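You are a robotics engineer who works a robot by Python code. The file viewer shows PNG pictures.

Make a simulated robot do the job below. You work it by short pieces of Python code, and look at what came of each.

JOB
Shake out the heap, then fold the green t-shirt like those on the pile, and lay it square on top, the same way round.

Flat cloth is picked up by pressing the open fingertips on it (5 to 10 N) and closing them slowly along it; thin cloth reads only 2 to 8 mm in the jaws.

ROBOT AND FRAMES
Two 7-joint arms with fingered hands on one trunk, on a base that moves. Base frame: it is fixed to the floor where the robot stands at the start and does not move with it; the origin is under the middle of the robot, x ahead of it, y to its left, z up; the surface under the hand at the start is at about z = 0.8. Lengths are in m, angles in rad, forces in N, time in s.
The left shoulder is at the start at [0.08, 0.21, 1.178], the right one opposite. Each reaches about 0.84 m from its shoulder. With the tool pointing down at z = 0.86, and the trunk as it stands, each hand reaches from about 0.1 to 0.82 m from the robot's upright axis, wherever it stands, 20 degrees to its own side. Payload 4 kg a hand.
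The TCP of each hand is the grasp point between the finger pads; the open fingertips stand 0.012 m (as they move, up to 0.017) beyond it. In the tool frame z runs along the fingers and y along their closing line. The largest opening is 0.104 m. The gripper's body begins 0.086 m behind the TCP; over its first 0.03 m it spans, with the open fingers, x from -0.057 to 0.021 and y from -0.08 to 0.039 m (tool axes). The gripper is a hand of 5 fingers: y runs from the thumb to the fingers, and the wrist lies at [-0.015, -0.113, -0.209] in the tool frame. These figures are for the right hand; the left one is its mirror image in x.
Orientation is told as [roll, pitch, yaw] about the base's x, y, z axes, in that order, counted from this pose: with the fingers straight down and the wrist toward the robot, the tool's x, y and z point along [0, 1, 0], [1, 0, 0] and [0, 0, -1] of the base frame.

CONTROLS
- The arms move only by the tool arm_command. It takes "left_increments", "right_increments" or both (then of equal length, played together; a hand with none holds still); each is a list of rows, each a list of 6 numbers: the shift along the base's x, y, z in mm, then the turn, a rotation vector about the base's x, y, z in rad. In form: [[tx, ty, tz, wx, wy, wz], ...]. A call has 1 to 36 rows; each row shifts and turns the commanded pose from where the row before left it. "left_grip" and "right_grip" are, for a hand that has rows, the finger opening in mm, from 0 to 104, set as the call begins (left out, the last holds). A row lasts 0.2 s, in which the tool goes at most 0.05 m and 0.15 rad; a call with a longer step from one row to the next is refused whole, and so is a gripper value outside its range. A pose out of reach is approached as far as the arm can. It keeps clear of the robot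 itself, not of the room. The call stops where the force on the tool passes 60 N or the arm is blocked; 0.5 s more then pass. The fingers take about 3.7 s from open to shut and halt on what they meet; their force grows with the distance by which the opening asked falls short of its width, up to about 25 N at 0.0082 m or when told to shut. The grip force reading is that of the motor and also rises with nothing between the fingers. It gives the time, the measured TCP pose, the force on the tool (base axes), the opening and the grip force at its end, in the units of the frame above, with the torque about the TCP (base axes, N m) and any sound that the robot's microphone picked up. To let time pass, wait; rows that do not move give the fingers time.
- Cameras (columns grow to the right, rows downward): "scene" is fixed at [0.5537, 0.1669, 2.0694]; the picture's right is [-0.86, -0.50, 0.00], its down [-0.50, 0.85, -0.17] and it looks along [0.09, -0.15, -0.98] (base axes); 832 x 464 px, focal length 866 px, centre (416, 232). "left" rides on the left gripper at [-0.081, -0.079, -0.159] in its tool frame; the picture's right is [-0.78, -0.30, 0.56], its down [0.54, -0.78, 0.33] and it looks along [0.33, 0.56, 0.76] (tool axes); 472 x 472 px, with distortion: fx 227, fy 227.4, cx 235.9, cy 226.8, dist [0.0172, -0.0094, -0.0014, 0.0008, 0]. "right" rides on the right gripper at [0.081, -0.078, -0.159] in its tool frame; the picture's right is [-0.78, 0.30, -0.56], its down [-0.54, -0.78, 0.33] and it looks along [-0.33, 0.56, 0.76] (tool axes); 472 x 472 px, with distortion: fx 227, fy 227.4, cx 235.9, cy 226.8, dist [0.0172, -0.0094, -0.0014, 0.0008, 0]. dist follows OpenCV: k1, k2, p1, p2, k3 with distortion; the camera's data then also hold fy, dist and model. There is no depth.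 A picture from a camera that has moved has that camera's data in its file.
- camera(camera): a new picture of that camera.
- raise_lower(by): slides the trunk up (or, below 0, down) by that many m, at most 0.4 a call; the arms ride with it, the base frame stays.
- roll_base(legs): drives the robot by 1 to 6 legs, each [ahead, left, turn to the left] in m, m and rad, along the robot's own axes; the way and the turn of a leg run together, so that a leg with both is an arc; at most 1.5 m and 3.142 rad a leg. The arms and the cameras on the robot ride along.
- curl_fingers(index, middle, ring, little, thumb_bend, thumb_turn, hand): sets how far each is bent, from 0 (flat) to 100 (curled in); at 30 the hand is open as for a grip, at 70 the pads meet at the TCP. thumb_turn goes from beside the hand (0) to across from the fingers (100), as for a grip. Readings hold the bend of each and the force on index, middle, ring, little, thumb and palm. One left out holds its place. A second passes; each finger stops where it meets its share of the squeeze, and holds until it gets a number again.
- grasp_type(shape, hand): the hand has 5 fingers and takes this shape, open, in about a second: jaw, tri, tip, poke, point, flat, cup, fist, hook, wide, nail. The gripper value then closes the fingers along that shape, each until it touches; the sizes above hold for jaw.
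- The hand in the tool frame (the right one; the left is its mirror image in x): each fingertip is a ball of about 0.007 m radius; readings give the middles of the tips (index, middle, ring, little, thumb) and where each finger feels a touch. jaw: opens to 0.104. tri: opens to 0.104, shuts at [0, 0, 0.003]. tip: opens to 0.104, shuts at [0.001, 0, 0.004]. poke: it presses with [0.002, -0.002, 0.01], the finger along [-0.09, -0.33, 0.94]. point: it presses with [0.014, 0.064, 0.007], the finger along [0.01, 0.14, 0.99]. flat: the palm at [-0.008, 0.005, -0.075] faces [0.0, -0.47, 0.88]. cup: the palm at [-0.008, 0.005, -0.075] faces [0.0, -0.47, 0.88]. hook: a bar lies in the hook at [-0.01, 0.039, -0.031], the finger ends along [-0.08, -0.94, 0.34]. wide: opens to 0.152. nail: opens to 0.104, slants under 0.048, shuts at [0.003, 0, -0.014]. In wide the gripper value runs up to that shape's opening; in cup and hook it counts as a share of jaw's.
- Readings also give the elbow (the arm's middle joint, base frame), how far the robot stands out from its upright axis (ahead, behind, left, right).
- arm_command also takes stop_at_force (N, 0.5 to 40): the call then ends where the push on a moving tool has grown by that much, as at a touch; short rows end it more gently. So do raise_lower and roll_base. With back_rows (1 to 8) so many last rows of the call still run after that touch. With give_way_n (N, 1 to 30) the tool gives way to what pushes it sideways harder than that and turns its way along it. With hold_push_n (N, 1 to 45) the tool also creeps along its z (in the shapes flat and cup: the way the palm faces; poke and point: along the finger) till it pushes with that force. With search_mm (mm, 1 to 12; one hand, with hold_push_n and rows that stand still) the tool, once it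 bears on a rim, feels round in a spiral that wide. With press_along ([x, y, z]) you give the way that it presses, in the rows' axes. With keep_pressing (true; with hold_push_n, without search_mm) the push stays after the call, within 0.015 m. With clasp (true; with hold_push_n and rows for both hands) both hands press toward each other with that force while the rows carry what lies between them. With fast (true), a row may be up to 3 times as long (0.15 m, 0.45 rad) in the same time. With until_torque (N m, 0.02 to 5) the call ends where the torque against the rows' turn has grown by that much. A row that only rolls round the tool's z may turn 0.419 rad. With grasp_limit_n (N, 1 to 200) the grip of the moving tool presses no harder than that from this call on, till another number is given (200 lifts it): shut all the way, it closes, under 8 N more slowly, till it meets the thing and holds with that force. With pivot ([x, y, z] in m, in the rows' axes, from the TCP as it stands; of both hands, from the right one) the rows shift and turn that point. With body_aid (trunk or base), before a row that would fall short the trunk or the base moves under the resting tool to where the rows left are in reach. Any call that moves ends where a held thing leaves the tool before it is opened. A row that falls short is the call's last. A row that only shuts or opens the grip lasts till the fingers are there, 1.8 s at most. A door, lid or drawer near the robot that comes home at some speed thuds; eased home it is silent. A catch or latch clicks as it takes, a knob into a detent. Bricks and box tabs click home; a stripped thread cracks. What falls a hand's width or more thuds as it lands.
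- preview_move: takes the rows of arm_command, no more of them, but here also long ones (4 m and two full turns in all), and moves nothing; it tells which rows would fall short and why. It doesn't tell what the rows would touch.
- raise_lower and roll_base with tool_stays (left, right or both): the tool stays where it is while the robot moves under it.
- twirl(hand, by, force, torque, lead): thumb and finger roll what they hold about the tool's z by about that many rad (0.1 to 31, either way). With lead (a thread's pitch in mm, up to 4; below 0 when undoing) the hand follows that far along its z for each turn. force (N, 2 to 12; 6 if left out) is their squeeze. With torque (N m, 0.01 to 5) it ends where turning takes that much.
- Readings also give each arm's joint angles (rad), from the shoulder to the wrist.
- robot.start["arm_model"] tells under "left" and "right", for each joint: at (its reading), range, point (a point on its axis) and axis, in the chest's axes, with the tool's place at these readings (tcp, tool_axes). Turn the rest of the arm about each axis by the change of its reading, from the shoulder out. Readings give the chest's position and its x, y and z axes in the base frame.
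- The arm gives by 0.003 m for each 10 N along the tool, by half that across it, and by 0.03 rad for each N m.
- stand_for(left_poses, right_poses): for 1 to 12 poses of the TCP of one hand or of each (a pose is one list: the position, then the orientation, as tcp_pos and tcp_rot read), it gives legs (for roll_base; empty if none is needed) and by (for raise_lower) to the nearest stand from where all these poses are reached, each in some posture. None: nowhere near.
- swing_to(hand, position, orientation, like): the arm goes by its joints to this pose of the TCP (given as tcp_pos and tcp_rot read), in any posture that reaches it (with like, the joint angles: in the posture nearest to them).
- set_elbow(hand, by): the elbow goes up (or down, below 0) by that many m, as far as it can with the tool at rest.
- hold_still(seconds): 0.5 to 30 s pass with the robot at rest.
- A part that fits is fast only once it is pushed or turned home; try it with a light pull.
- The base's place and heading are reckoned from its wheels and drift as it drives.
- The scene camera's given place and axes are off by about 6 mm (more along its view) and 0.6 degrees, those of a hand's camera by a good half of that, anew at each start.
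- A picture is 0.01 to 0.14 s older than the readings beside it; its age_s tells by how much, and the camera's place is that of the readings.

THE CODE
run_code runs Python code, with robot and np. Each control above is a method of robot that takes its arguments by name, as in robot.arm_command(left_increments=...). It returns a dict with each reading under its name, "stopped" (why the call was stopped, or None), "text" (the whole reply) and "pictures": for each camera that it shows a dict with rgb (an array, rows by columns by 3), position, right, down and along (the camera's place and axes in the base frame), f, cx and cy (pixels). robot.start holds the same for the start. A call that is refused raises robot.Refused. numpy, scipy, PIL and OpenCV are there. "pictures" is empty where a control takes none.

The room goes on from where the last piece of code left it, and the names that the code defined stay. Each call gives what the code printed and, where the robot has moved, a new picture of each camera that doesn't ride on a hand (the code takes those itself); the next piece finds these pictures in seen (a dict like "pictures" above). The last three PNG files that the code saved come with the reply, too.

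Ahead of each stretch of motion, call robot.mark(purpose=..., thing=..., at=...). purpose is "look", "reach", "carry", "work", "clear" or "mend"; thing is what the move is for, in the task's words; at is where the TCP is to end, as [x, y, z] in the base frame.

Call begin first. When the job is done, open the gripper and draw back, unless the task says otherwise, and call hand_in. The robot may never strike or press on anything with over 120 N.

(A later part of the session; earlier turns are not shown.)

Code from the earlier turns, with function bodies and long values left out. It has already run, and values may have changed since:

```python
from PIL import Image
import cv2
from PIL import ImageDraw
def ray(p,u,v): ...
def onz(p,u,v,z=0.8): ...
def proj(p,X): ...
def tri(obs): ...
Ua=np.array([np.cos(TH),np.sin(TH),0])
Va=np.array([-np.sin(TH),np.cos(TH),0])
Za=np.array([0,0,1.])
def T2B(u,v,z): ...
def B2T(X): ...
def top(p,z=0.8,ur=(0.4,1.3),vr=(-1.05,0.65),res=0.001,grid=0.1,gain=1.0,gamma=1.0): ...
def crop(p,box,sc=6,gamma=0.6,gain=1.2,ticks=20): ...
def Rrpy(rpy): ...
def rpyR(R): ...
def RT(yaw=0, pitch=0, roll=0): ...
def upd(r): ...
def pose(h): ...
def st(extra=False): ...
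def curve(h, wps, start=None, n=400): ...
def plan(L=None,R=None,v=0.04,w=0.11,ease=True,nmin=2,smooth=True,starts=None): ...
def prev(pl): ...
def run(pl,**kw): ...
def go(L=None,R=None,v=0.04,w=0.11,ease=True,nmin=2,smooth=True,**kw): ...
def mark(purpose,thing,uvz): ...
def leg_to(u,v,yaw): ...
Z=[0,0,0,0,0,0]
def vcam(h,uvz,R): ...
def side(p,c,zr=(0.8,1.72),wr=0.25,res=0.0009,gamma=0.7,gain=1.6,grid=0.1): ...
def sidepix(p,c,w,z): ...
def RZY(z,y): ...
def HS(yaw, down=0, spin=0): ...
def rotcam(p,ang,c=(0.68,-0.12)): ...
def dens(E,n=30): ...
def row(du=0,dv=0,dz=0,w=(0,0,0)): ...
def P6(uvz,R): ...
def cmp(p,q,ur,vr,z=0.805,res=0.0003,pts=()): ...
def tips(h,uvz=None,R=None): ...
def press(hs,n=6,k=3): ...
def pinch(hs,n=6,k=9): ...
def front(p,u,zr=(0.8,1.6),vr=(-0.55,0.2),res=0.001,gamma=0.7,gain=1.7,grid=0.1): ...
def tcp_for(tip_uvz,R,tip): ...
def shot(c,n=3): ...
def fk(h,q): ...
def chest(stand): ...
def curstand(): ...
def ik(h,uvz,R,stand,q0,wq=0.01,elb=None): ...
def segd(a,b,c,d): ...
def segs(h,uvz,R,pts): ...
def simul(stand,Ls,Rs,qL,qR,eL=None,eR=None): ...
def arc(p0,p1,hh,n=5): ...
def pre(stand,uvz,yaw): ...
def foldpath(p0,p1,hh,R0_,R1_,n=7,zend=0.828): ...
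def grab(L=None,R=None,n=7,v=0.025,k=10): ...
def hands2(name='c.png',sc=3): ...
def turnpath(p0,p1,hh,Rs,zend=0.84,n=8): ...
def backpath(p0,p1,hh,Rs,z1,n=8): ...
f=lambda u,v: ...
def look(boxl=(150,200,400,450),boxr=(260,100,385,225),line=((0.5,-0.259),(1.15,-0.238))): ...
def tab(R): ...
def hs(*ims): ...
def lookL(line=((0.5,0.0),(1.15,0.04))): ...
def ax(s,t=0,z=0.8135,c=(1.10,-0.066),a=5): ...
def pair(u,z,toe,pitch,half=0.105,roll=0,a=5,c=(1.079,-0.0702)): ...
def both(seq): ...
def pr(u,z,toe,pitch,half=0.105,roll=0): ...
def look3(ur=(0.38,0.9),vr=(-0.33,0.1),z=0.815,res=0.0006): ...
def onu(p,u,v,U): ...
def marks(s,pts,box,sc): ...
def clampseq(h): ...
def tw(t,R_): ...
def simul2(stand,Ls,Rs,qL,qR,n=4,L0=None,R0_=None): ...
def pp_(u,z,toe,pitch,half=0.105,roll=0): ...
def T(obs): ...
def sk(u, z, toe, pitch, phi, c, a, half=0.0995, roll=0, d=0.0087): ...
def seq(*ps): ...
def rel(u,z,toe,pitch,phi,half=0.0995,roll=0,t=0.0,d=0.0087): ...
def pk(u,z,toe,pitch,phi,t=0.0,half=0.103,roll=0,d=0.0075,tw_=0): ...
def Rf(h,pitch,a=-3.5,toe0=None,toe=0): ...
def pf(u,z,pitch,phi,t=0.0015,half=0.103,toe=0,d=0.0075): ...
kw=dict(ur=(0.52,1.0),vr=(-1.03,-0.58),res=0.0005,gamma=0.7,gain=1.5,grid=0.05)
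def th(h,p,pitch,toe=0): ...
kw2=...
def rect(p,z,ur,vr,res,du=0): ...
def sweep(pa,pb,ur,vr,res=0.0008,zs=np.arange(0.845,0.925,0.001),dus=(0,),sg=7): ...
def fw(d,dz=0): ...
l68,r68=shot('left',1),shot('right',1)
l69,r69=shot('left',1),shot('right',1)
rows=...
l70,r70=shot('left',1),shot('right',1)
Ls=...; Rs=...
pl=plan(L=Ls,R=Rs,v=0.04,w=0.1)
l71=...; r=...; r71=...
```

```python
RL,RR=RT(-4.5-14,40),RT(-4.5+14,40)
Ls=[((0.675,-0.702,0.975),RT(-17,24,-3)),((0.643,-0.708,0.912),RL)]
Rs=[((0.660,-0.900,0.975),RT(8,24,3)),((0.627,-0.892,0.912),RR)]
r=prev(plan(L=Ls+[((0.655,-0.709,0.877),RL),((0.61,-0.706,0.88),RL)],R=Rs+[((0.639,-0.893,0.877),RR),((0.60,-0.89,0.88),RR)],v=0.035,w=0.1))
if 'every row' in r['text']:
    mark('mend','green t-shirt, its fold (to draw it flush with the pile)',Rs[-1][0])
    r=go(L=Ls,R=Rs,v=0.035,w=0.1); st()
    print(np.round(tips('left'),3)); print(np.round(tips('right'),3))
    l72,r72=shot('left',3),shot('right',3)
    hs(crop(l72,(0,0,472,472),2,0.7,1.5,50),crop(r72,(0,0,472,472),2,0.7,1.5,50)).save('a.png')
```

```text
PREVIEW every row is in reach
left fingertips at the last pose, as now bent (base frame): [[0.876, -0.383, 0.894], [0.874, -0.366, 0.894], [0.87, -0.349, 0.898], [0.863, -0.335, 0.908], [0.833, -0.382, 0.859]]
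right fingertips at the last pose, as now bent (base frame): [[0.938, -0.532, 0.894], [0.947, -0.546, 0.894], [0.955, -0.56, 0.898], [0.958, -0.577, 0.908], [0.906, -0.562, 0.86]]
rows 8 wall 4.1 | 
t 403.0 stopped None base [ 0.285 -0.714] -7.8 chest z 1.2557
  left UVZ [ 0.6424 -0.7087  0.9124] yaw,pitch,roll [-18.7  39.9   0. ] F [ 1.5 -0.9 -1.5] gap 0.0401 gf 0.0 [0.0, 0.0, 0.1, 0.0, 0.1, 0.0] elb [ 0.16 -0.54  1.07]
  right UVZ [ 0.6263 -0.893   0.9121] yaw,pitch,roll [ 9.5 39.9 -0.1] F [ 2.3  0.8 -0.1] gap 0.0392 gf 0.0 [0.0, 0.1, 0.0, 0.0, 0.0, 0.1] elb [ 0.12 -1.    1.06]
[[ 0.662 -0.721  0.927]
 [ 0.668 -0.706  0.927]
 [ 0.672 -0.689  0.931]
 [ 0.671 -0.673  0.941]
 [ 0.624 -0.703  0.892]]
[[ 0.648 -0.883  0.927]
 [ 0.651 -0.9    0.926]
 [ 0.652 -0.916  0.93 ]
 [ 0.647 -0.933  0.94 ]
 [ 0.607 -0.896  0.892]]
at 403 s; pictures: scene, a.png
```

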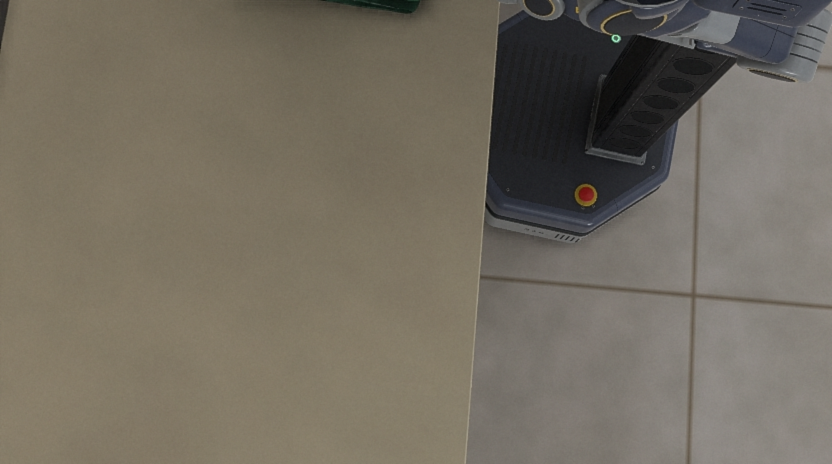

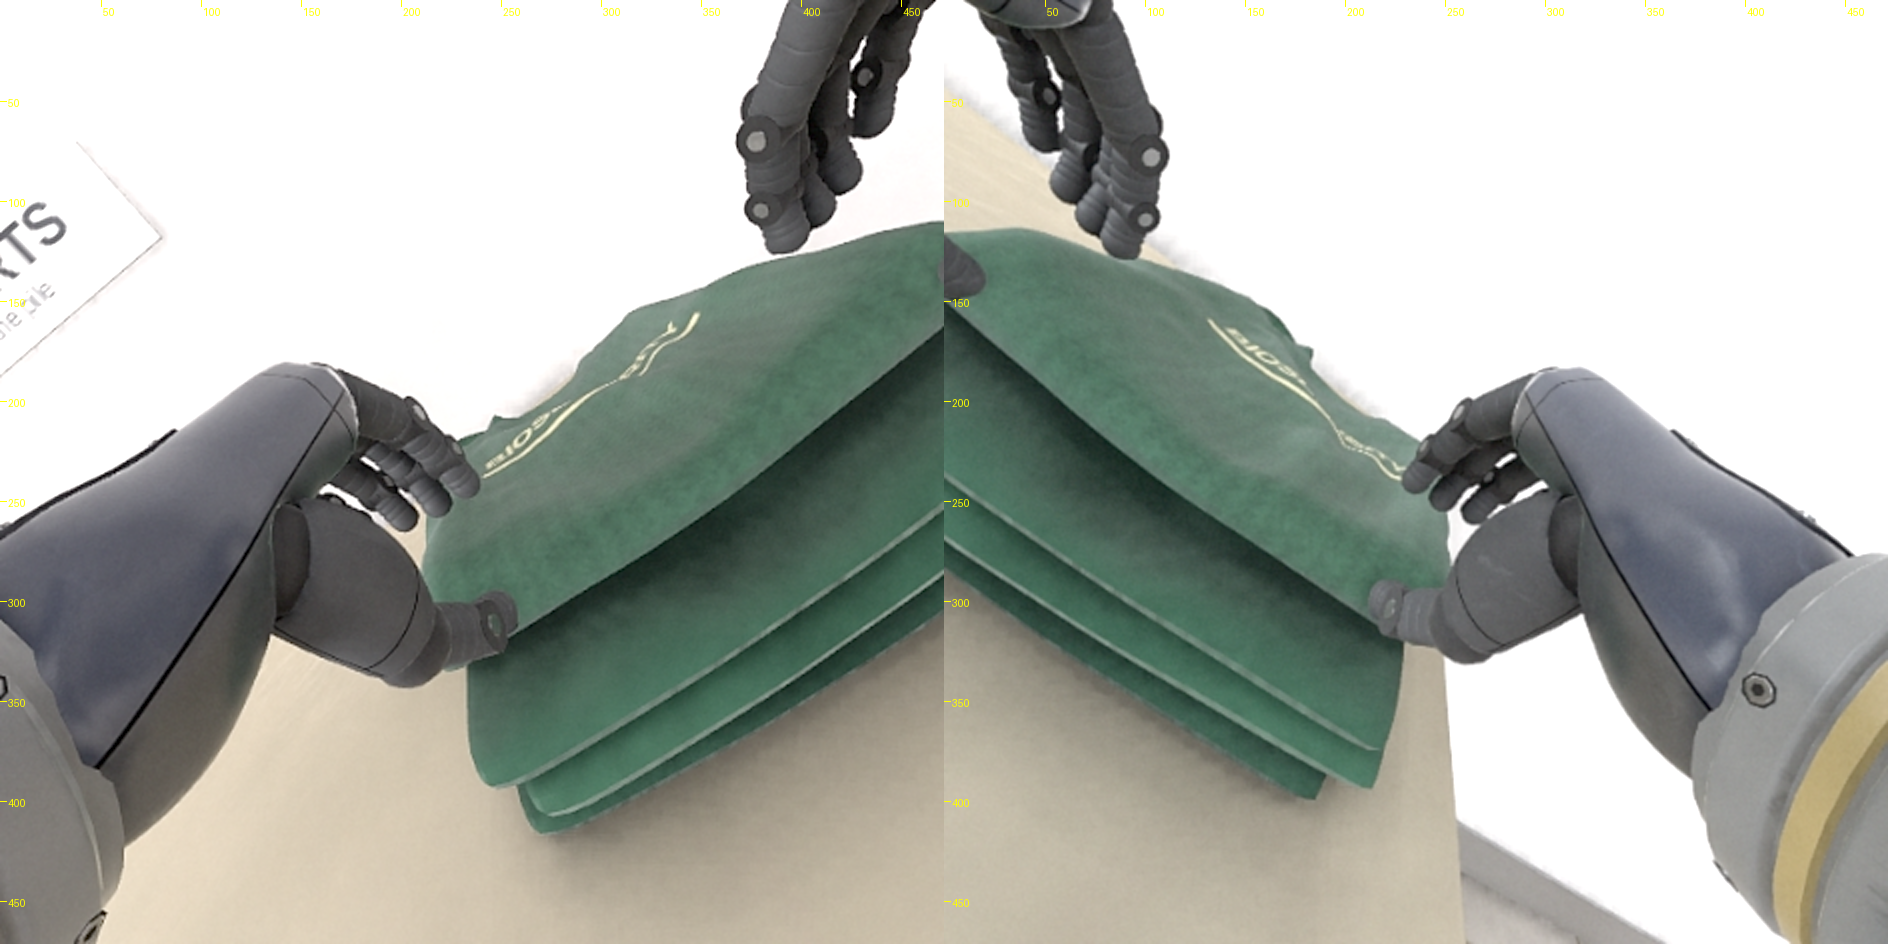

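```python
for c,p in (('l',l72),('r',r72)): print(c,np.round(B2T(p['position']),3))
print('pile corners'); T([(l72,247,393),(l71,359,450)]); T([(r72,217,374),(r71,108,438)])
def prof(p,V,us=np.arange(0.58,0.70,0.002)):
    pass
def front(p,U0,slope,vr=(-0.96,-0.64),zr=(0.79,0.93),res=0.0003):
    vs=np.arange(vr[1],vr[0],-res); zs=np.arange(zr[1],zr[0],-res); ZZ,VV=np.meshgrid(zs,vs,indexing='ij'); UU=U0+slope*(VV+0.8)
    X=UU[...,None]*Ua+VV[...,None]*Va+ZZ[...,None]*Za; uv=proj(p,X).astype(np.float32)
    im=cv2.remap(p['rgb'],uv[...,0],uv[...,1],cv2.INTER_CUBIC); im=Image.fromarray((255*np.clip(1.6*(im/255.)**0.7,0,1)).astype(np.uint8)); d=ImageDraw.Draw(im,'RGBA')
    for z in np.arange(0.80,zr[1],0.01):
        y=(zr[1]-z)/res; d.line([(0,y),(im.width,y)],fill=(255,255,0,60)); d.text((2,y),f'{z:.2f}',fill=(255,0,0,255))
    for v in np.arange(-0.95,-0.64,0.05):
        x=(vr[1]-v)/res; d.line([(x,0),(x,im.height)],fill=(255,255,0,60)); d.text((x+2,2),f'{v:.2f}',fill=(255,0,0,255))
    return np.array(im)
hs(np.vstack([front(l72,0.588,0.055),front(r72,0.592,0.04)]),np.vstack([front(l72,0.630,0.09),front(r72,0.634,0.07)])).save('c.png')
```

```text
l [ 0.463 -0.735  0.983]
r [ 0.454 -0.84   0.983]
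pile corners
[ 0.598 -0.666  0.85 ] [array([ 1.1, -1. ]), array([-0.5,  0.9])]
[ 0.59  -0.928  0.847] [array([0.1, 0.1]), array([-0.1, -0.1])]
at 403 s; pictures: none, as the robot has not moved
```

View /workdir/runs/start0/c.png

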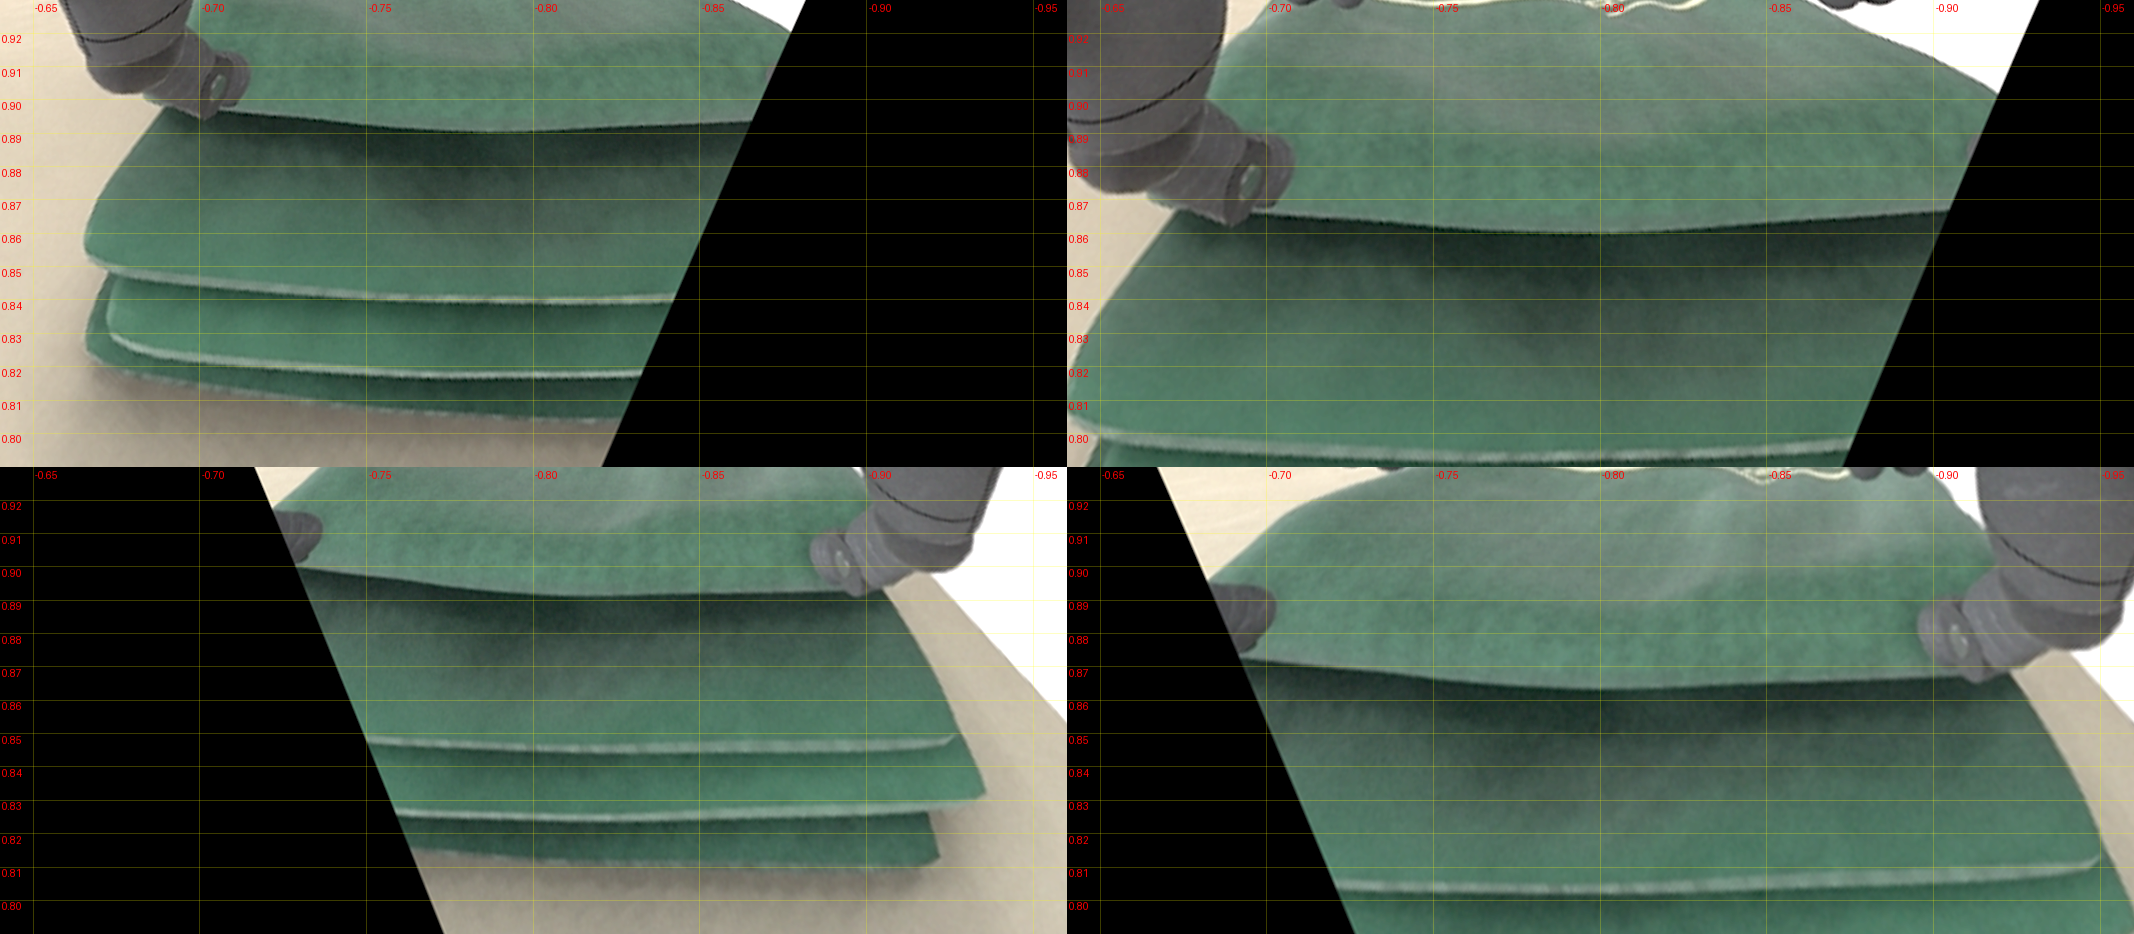

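```python
mark('mend','green t-shirt, its fold',(0.641,-0.894,0.877))
r=go(L=[((0.645,-0.709,0.889),RL)],R=[((0.629,-0.893,0.889),RR)],v=0.012,nmin=3); st()
if not r['stopped']:
    rows={h+'_increments':[fw(0.002,-0.002)]*6+[Z]*2 for h in('left','right')}
    r=run(rows,left_grip=0,right_grip=0); st(True)
l73,r73=shot('left',1),shot('right',1)
hs(crop(l73,(0,0,472,472),2,0.7,1.5,50),crop(r73,(0,0,472,472),2,0.7,1.5,50)).save('a.png')
```

```text
rows 4 wall 6.7 | 
t 404.2 stopped None base [ 0.285 -0.714] -7.8 chest z 1.2557
  left UVZ [ 0.6454 -0.7083  0.8883] yaw,pitch,roll [-18.5  40.2   0.3] F [-2.2 -0.3  1.2] gap 0.0401 gf 0.1 [0.0, 0.0, 0.0, 0.0, 0.2, 0.0] elb [ 0.16 -0.55  1.06]
  right UVZ [ 0.6297 -0.8927  0.8897] yaw,pitch,roll [ 9.5 39.9 -0.1] F [3.8 1.8 0.3] gap 0.0392 gf 0.0 [0.0, 0.0, 0.0, 0.0, 0.0, 0.1] elb [ 0.13 -1.01  1.05]
rows 8 wall 36.9 | 
t 406.3 stopped None base [ 0.285 -0.714] -7.8 chest z 1.2557
  left UVZ [ 0.6572 -0.71    0.8773] yaw,pitch,roll [-18.5  40.2   0.3] F [-0.5 -1.   2.4] gap 0.0 gf 25.2 [0.0, 0.0, 0.0, 0.0, 0.1, 0.0] elb [ 0.17 -0.55  1.05]
    q [0.337, -0.766, -0.48, 1.897, -0.56, 0.14, 0.199] tips [[-0.0068, 0.005, 0.005], [0.0112, 0.0048, 0.0059], [0.0284, 0.001, 0.001], [0.0433, 0.0014, -0.0123], [-0.0012, -0.0119, 0.0038]]
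  right UVZ [ 0.6409 -0.8932  0.8781] yaw,pitch,roll [ 9.5 39.9  0. ] F [4.7 2.2 0.1] gap 0.0 gf 25.4 [0.0, 0.0, 0.1, 0.1, 0.1, 0.0] elb [ 0.14 -1.02  1.04]
    q [-0.576, -0.702, 0.199, 1.948, 0.848, 0.11, -0.693] tips [[0.007, 0.0066, 0.005], [-0.0119, 0.0058, 0.005], [-0.028, 0.002, 0.0017], [-0.0416, 0.002, -0.012], [0.002, -0.0133, 0.0035]]
at 406 s; pictures: scene, a.png
```

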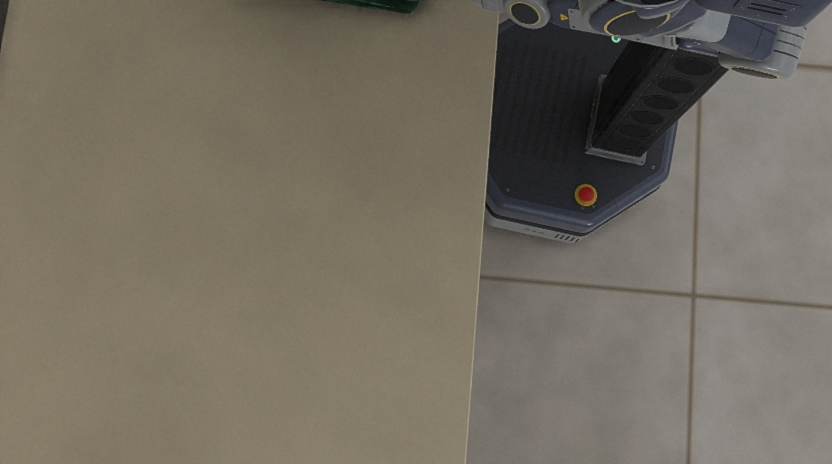

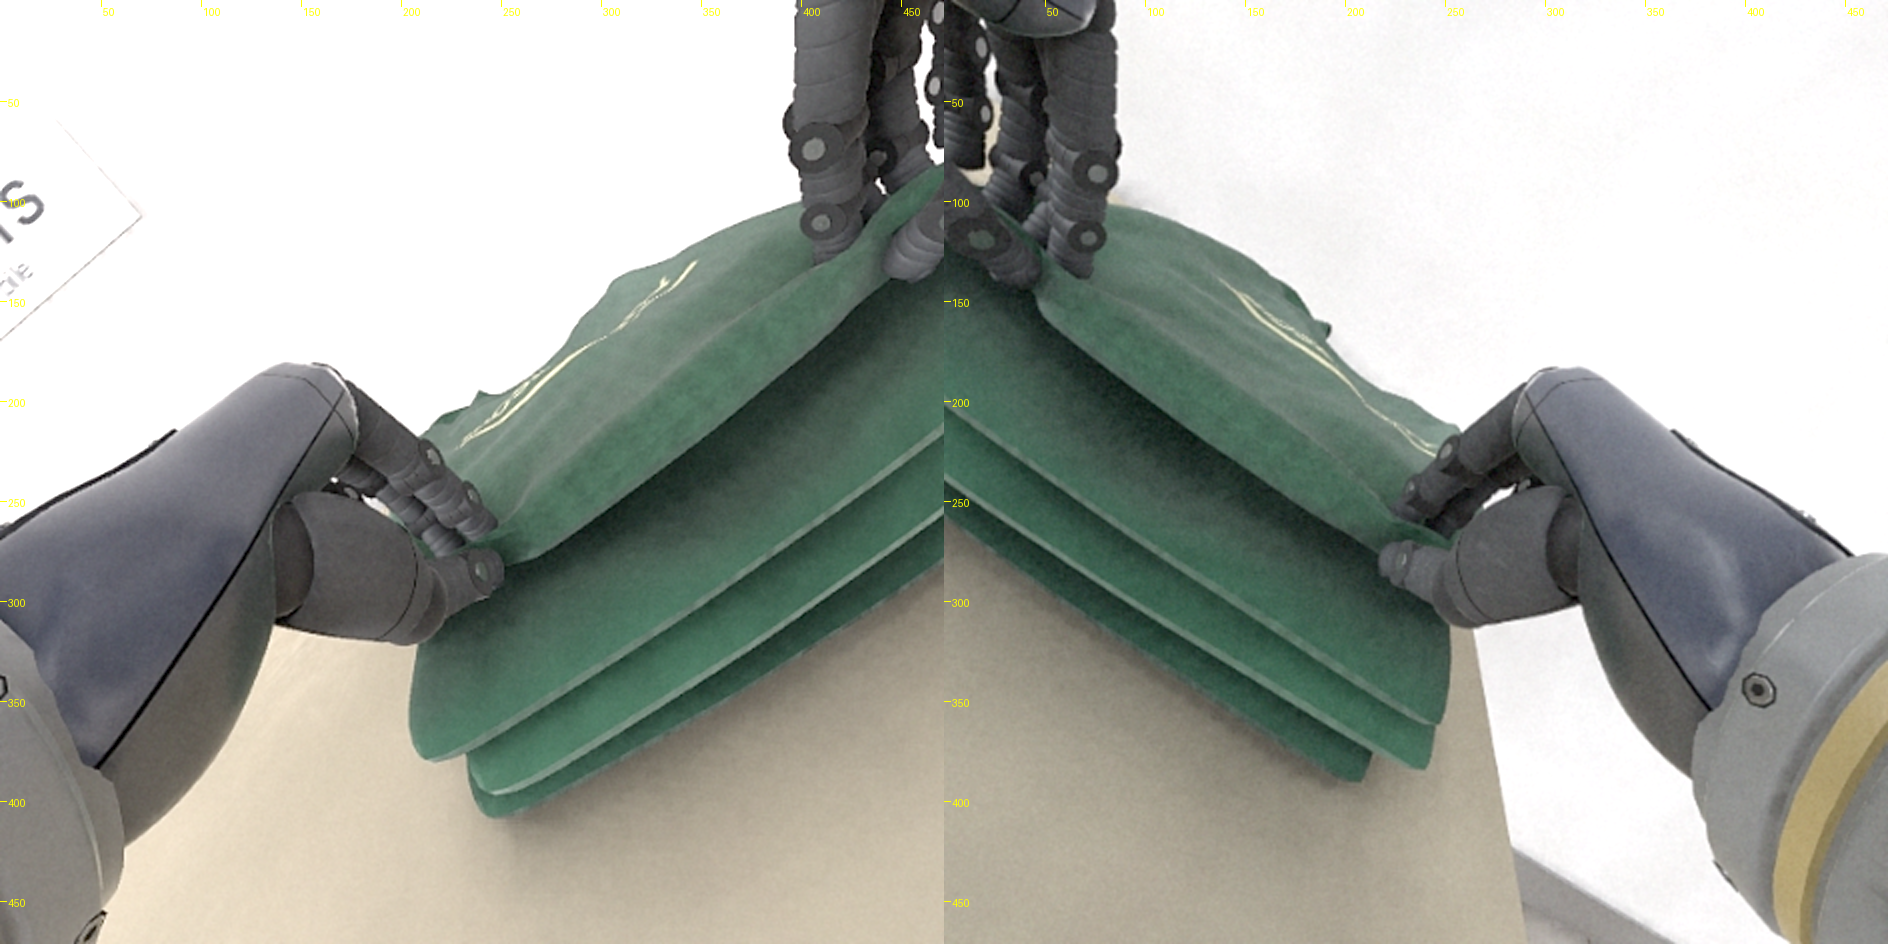

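```python
wts=np.array([0.08,0.17,0.22,0.22,0.19,0.12]); dz=[0.002,0.002,0,0,0,-0.001]
rows={'left_increments':[fw(-0.039*w_,z_) for w_,z_ in zip(wts,dz)],'right_increments':[fw(-0.033*w_,z_) for w_,z_ in zip(wts,dz)]}
mark('mend','green t-shirt, drawn flush with the pile',(0.608,-0.891,0.881))
r=run(rows); st(True)
l74,r74=shot('left',1),shot('right',1)
hs(crop(l74,(0,0,472,472),2,0.7,1.5,50),crop(r74,(0,0,472,472),2,0.7,1.5,50)).save('a.png')
hs(np.vstack([front(l74,0.588,0.055),front(r74,0.592,0.04)]),np.vstack([front(l73,0.588,0.055),front(r73,0.592,0.04)])).save('c.png')
```

```text
rows 6 wall 38.3 | 
t 408.2 stopped None base [ 0.285 -0.714] -7.8 chest z 1.2557
  left UVZ [ 0.6187 -0.7076  0.8797] yaw,pitch,roll [-18.6  40.3   0.3] F [ 3.3 -0.5  2.1] gap 0.0 gf 24.8 [0.1, 0.0, 0.0, 0.0, 0.0, 0.0] elb [ 0.15 -0.56  1.09]
    q [0.339, -0.92, -0.445, 1.927, -0.565, 0.262, 0.15] tips [[-0.0068, 0.005, 0.005], [0.0061, 0.0058, 0.0054], [0.0284, 0.001, 0.001], [0.0433, 0.0014, -0.0123], [-0.0033, -0.0104, 0.003]]
  right UVZ [ 0.6089 -0.8915  0.8811] yaw,pitch,roll [ 9.6 39.9 -0.1] F [3.7 1.1 0.9] gap 0.0 gf 25.1 [0.0, 0.0, 0.0, 0.0, 0.0, 0.0] elb [ 0.12 -1.03  1.07]
    q [-0.595, -0.822, 0.145, 1.99, 0.829, 0.216, -0.67] tips [[0.0059, 0.0079, 0.0049], [-0.0107, 0.0063, 0.0055], [-0.028, 0.002, 0.0017], [-0.0416, 0.002, -0.012], [0.0014, -0.0115, 0.0035]]
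at 408 s; pictures: scene, a.png
```

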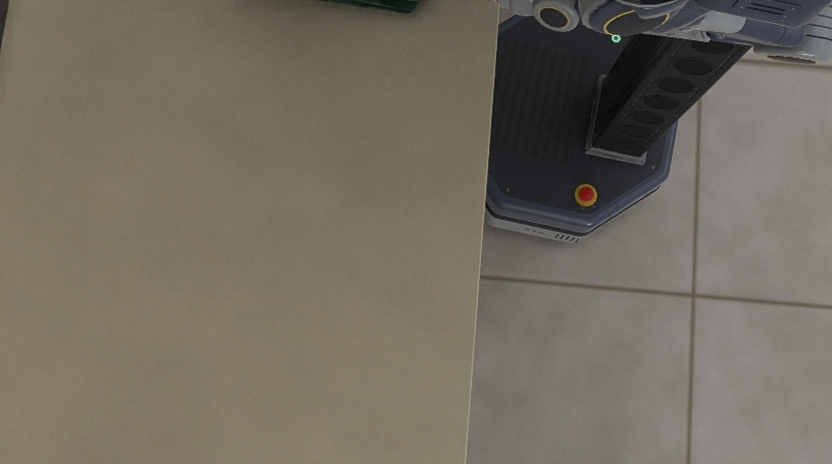

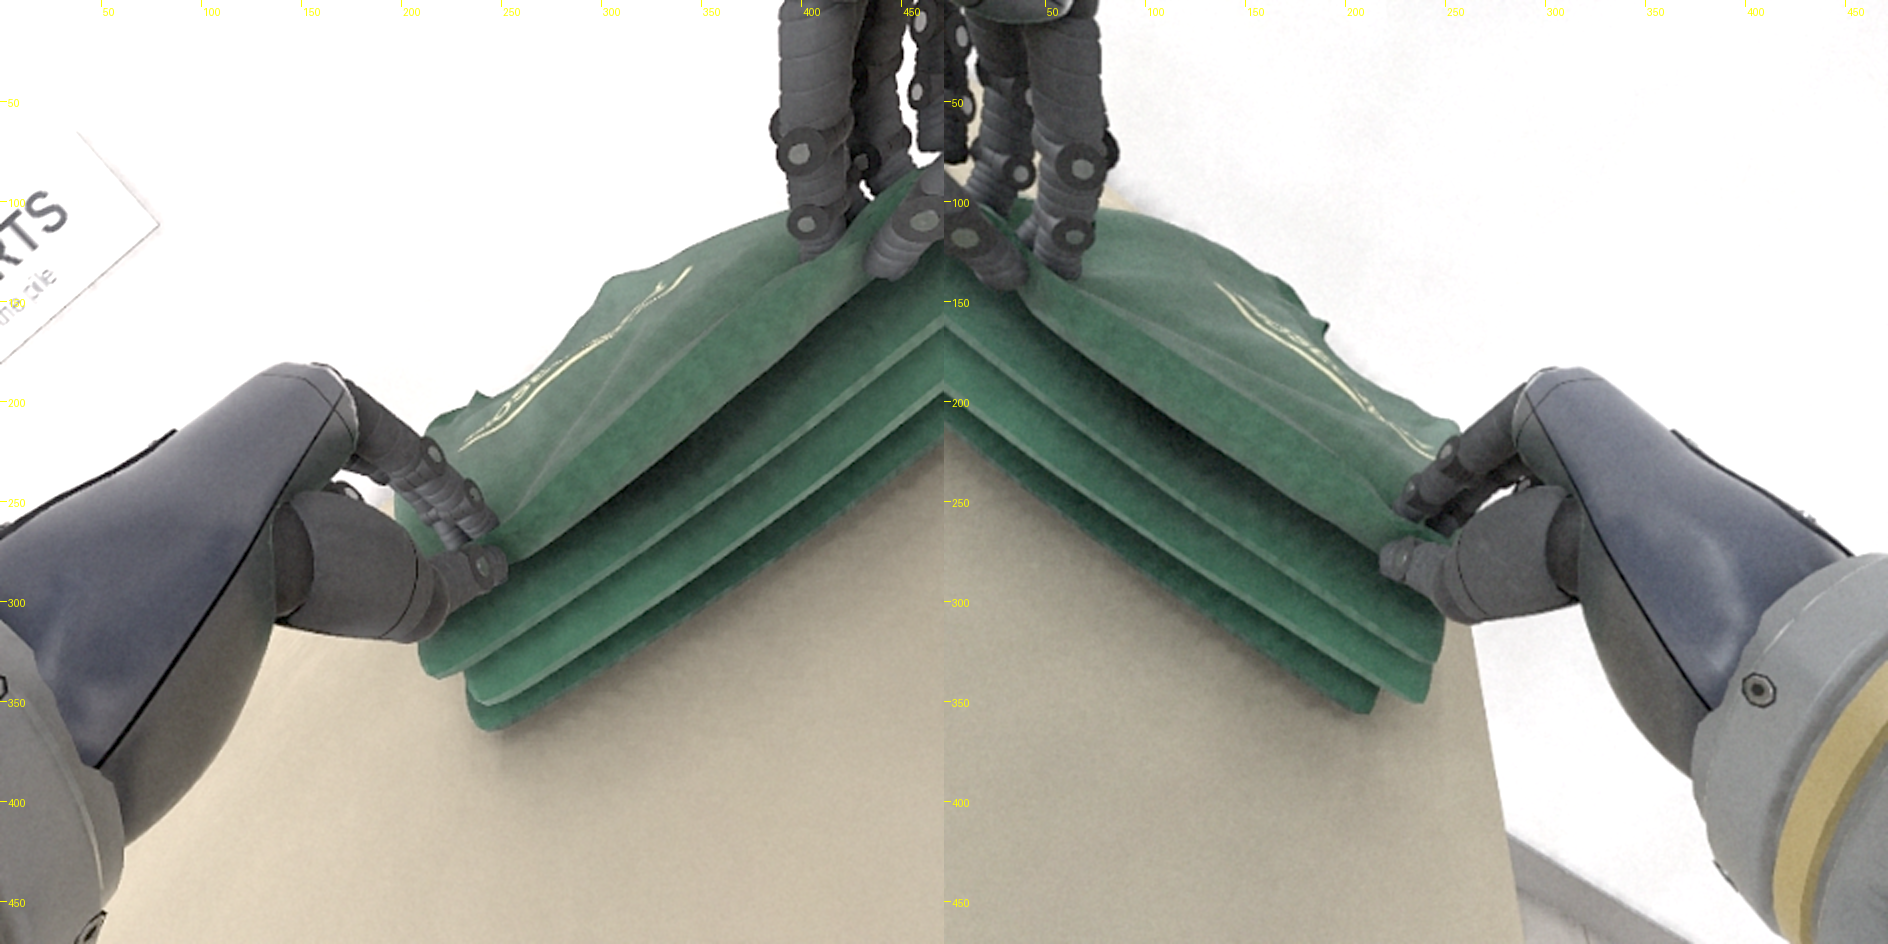

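```python
hs(crop(l74,(210,110,370,270),5,0.6,1.6,10),crop(r74,(110,110,270,270),5,0.6,1.6,10)).save('a.png')
print('71 bar'); T([(l71,288,273),(r71,82,200)]); T([(l71,404,199),(r71,185,278)])
print('73 bar'); T([(l73,230,224),(r73,139,138)]); T([(l73,347,130),(r73,249,229)])
print('74 bar'); T([(l74,230,225),(r74,135,141)]); T([(l74,345,133),(r74,249,230)])
print('neck 73/74'); T([(l73,239,195),(r73,194,161)]); T([(l74,238,195),(r74,193,161)])
Image.fromarray(np.hstack([np.vstack([front(l74,0.588,0.055),front(r74,0.592,0.04)])])).save('b.png')
```

```text
71 bar
[ 0.787 -0.73   0.894] [array([-0.9, -1.2]), array([-1.2,  1.1])]
[ 0.763 -0.905  0.907] [array([-1.7, -1.7]), array([-1.4,  1.8])]
73 bar
[ 0.772 -0.73   0.889] [array([-1.5, -2.2]), array([-1.8,  2.1])]
[ 0.747 -0.908  0.89 ] [array([-0.2, -0.3]), array([-0.2,  0.2])]
74 bar
[ 0.741 -0.727  0.887] [array([-0.9, -1.1]), array([-0.9,  1.2])]
[ 0.72  -0.908  0.89 ] [array([-0.8, -1.1]), array([-0.8,  1. ])]
neck 73/74
[ 0.94  -0.778  0.889] [array([-1. , -1.5]), array([-1.1,  1.4])]
[ 0.912 -0.774  0.89 ] [array([-0.9, -1.2]), array([-0.9,  1.2])]
at 408 s; pictures: a.png, b.png
```

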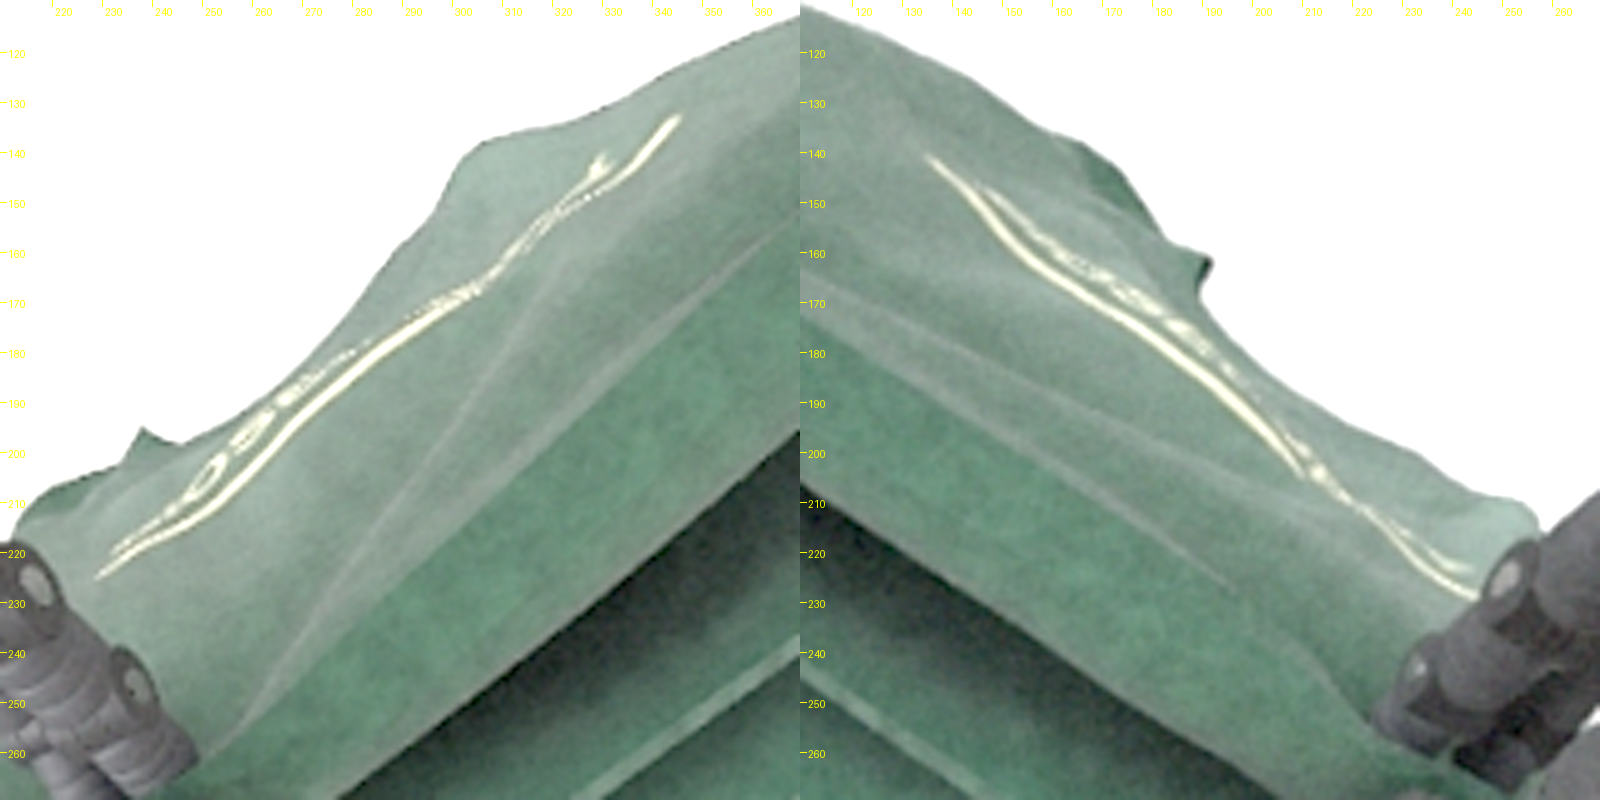

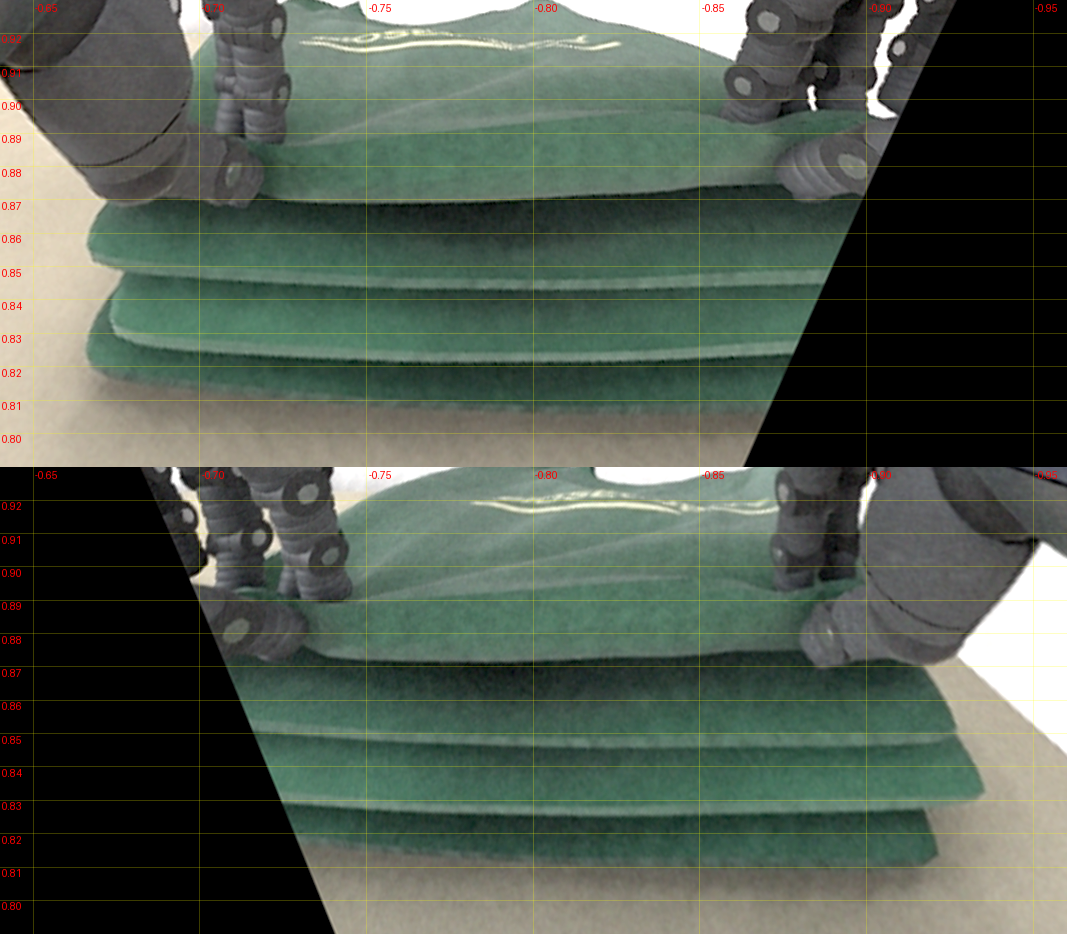

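```python
rows={h+'_increments':[fw(-0.003,0.001),fw(-0.004,0.003),fw(-0.005,0.004),fw(-0.006,0.005),fw(-0.006,0.008),fw(-0.004,0.014)] for h in('left','right')}
mark('clear','green t-shirt',(0.70,-0.92,1.05))
r=run(rows,left_grip=45,right_grip=45); st()
Ls=[((0.625,-0.70,0.97),RT(-18,30,-2)),pk(0.70,1.05,12,12,90,half=0.118,roll=6,d=0)[0]]
Rs=[((0.612,-0.90,0.97),RT(9,30,2)),pk(0.70,1.05,12,12,90,half=0.118,roll=6,d=0)[1]]
pl=plan(L=Ls,R=Rs,v=0.035,w=0.1); r=prev(pl)
if 'every row' in r['text']:
    r=run(pl,left_grip=104,right_grip=104); st()
    l75,r75=shot('left',3),shot('right',3)
    hs(crop(l75,(0,0,472,472),2,0.7,1.5,50),crop(r75,(0,0,472,472),2,0.7,1.5,50)).save('a.png')
    hs(top(l75,z=0.88,**kw),top(r75,z=0.88,**kw)).save('c.png')
```

```text
rows 6 wall 23.2 | 
t 410.1 stopped None base [ 0.285 -0.714] -7.8 chest z 1.2559
  left UVZ [ 0.5905 -0.706   0.9144] yaw,pitch,roll [-18.6  40.1   0.3] F [ 0.6 -0.3 -3.1] gap 0.0448 gf 0.0 [0.0, 0.0, 0.0, 0.0, 0.0, 0.1] elb [ 0.12 -0.55  1.13]
  right UVZ [ 0.5797 -0.8899  0.9157] yaw,pitch,roll [ 9.5 39.9 -0.1] F [ 3.8  0.  -2.6] gap 0.0454 gf 0.0 [0.0, 0.1, 0.0, 0.0, 0.1, 0.0] elb [ 0.1  -1.04  1.1 ]
PREVIEW every row is in reach
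left fingertips at the last pose, as now bent (base frame): [[0.963, -0.324, 1.053], [0.961, -0.307, 1.051], [0.958, -0.291, 1.053], [0.955, -0.275, 1.064], [0.904, -0.328, 1.04]]
right fingertips at the last pose, as now bent (base frame): [[1.043, -0.52, 1.052], [1.053, -0.533, 1.051], [1.061, -0.547, 1.053], [1.071, -0.562, 1.063], [0.997, -0.558, 1.04]]
rows 7 wall 2.4 | 
t 412.1 stopped None base [ 0.285 -0.714] -7.8 chest z 1.2557
  left UVZ [ 0.7077 -0.6887  1.0496] yaw,pitch,roll [-15.4  12.   -6.2] F [ 0.5 -0.3 -4.1] gap 0.103 gf 0.1 [0.0, 0.0, 0.1, 0.0, 0.0, 0.0] elb [ 0.49 -0.48  0.97]
  right UVZ [ 0.6933 -0.9251  1.0497] yaw,pitch,roll [ 8.4 12.2  5.9] F [ 1.2  0.5 -1.4] gap 0.0952 gf 0.1 [0.1, 0.0, 0.0, 0.0, 0.0, 0.1] elb [ 0.41 -0.95  0.96]
at 413 s; pictures: scene, a.png, c.png
```

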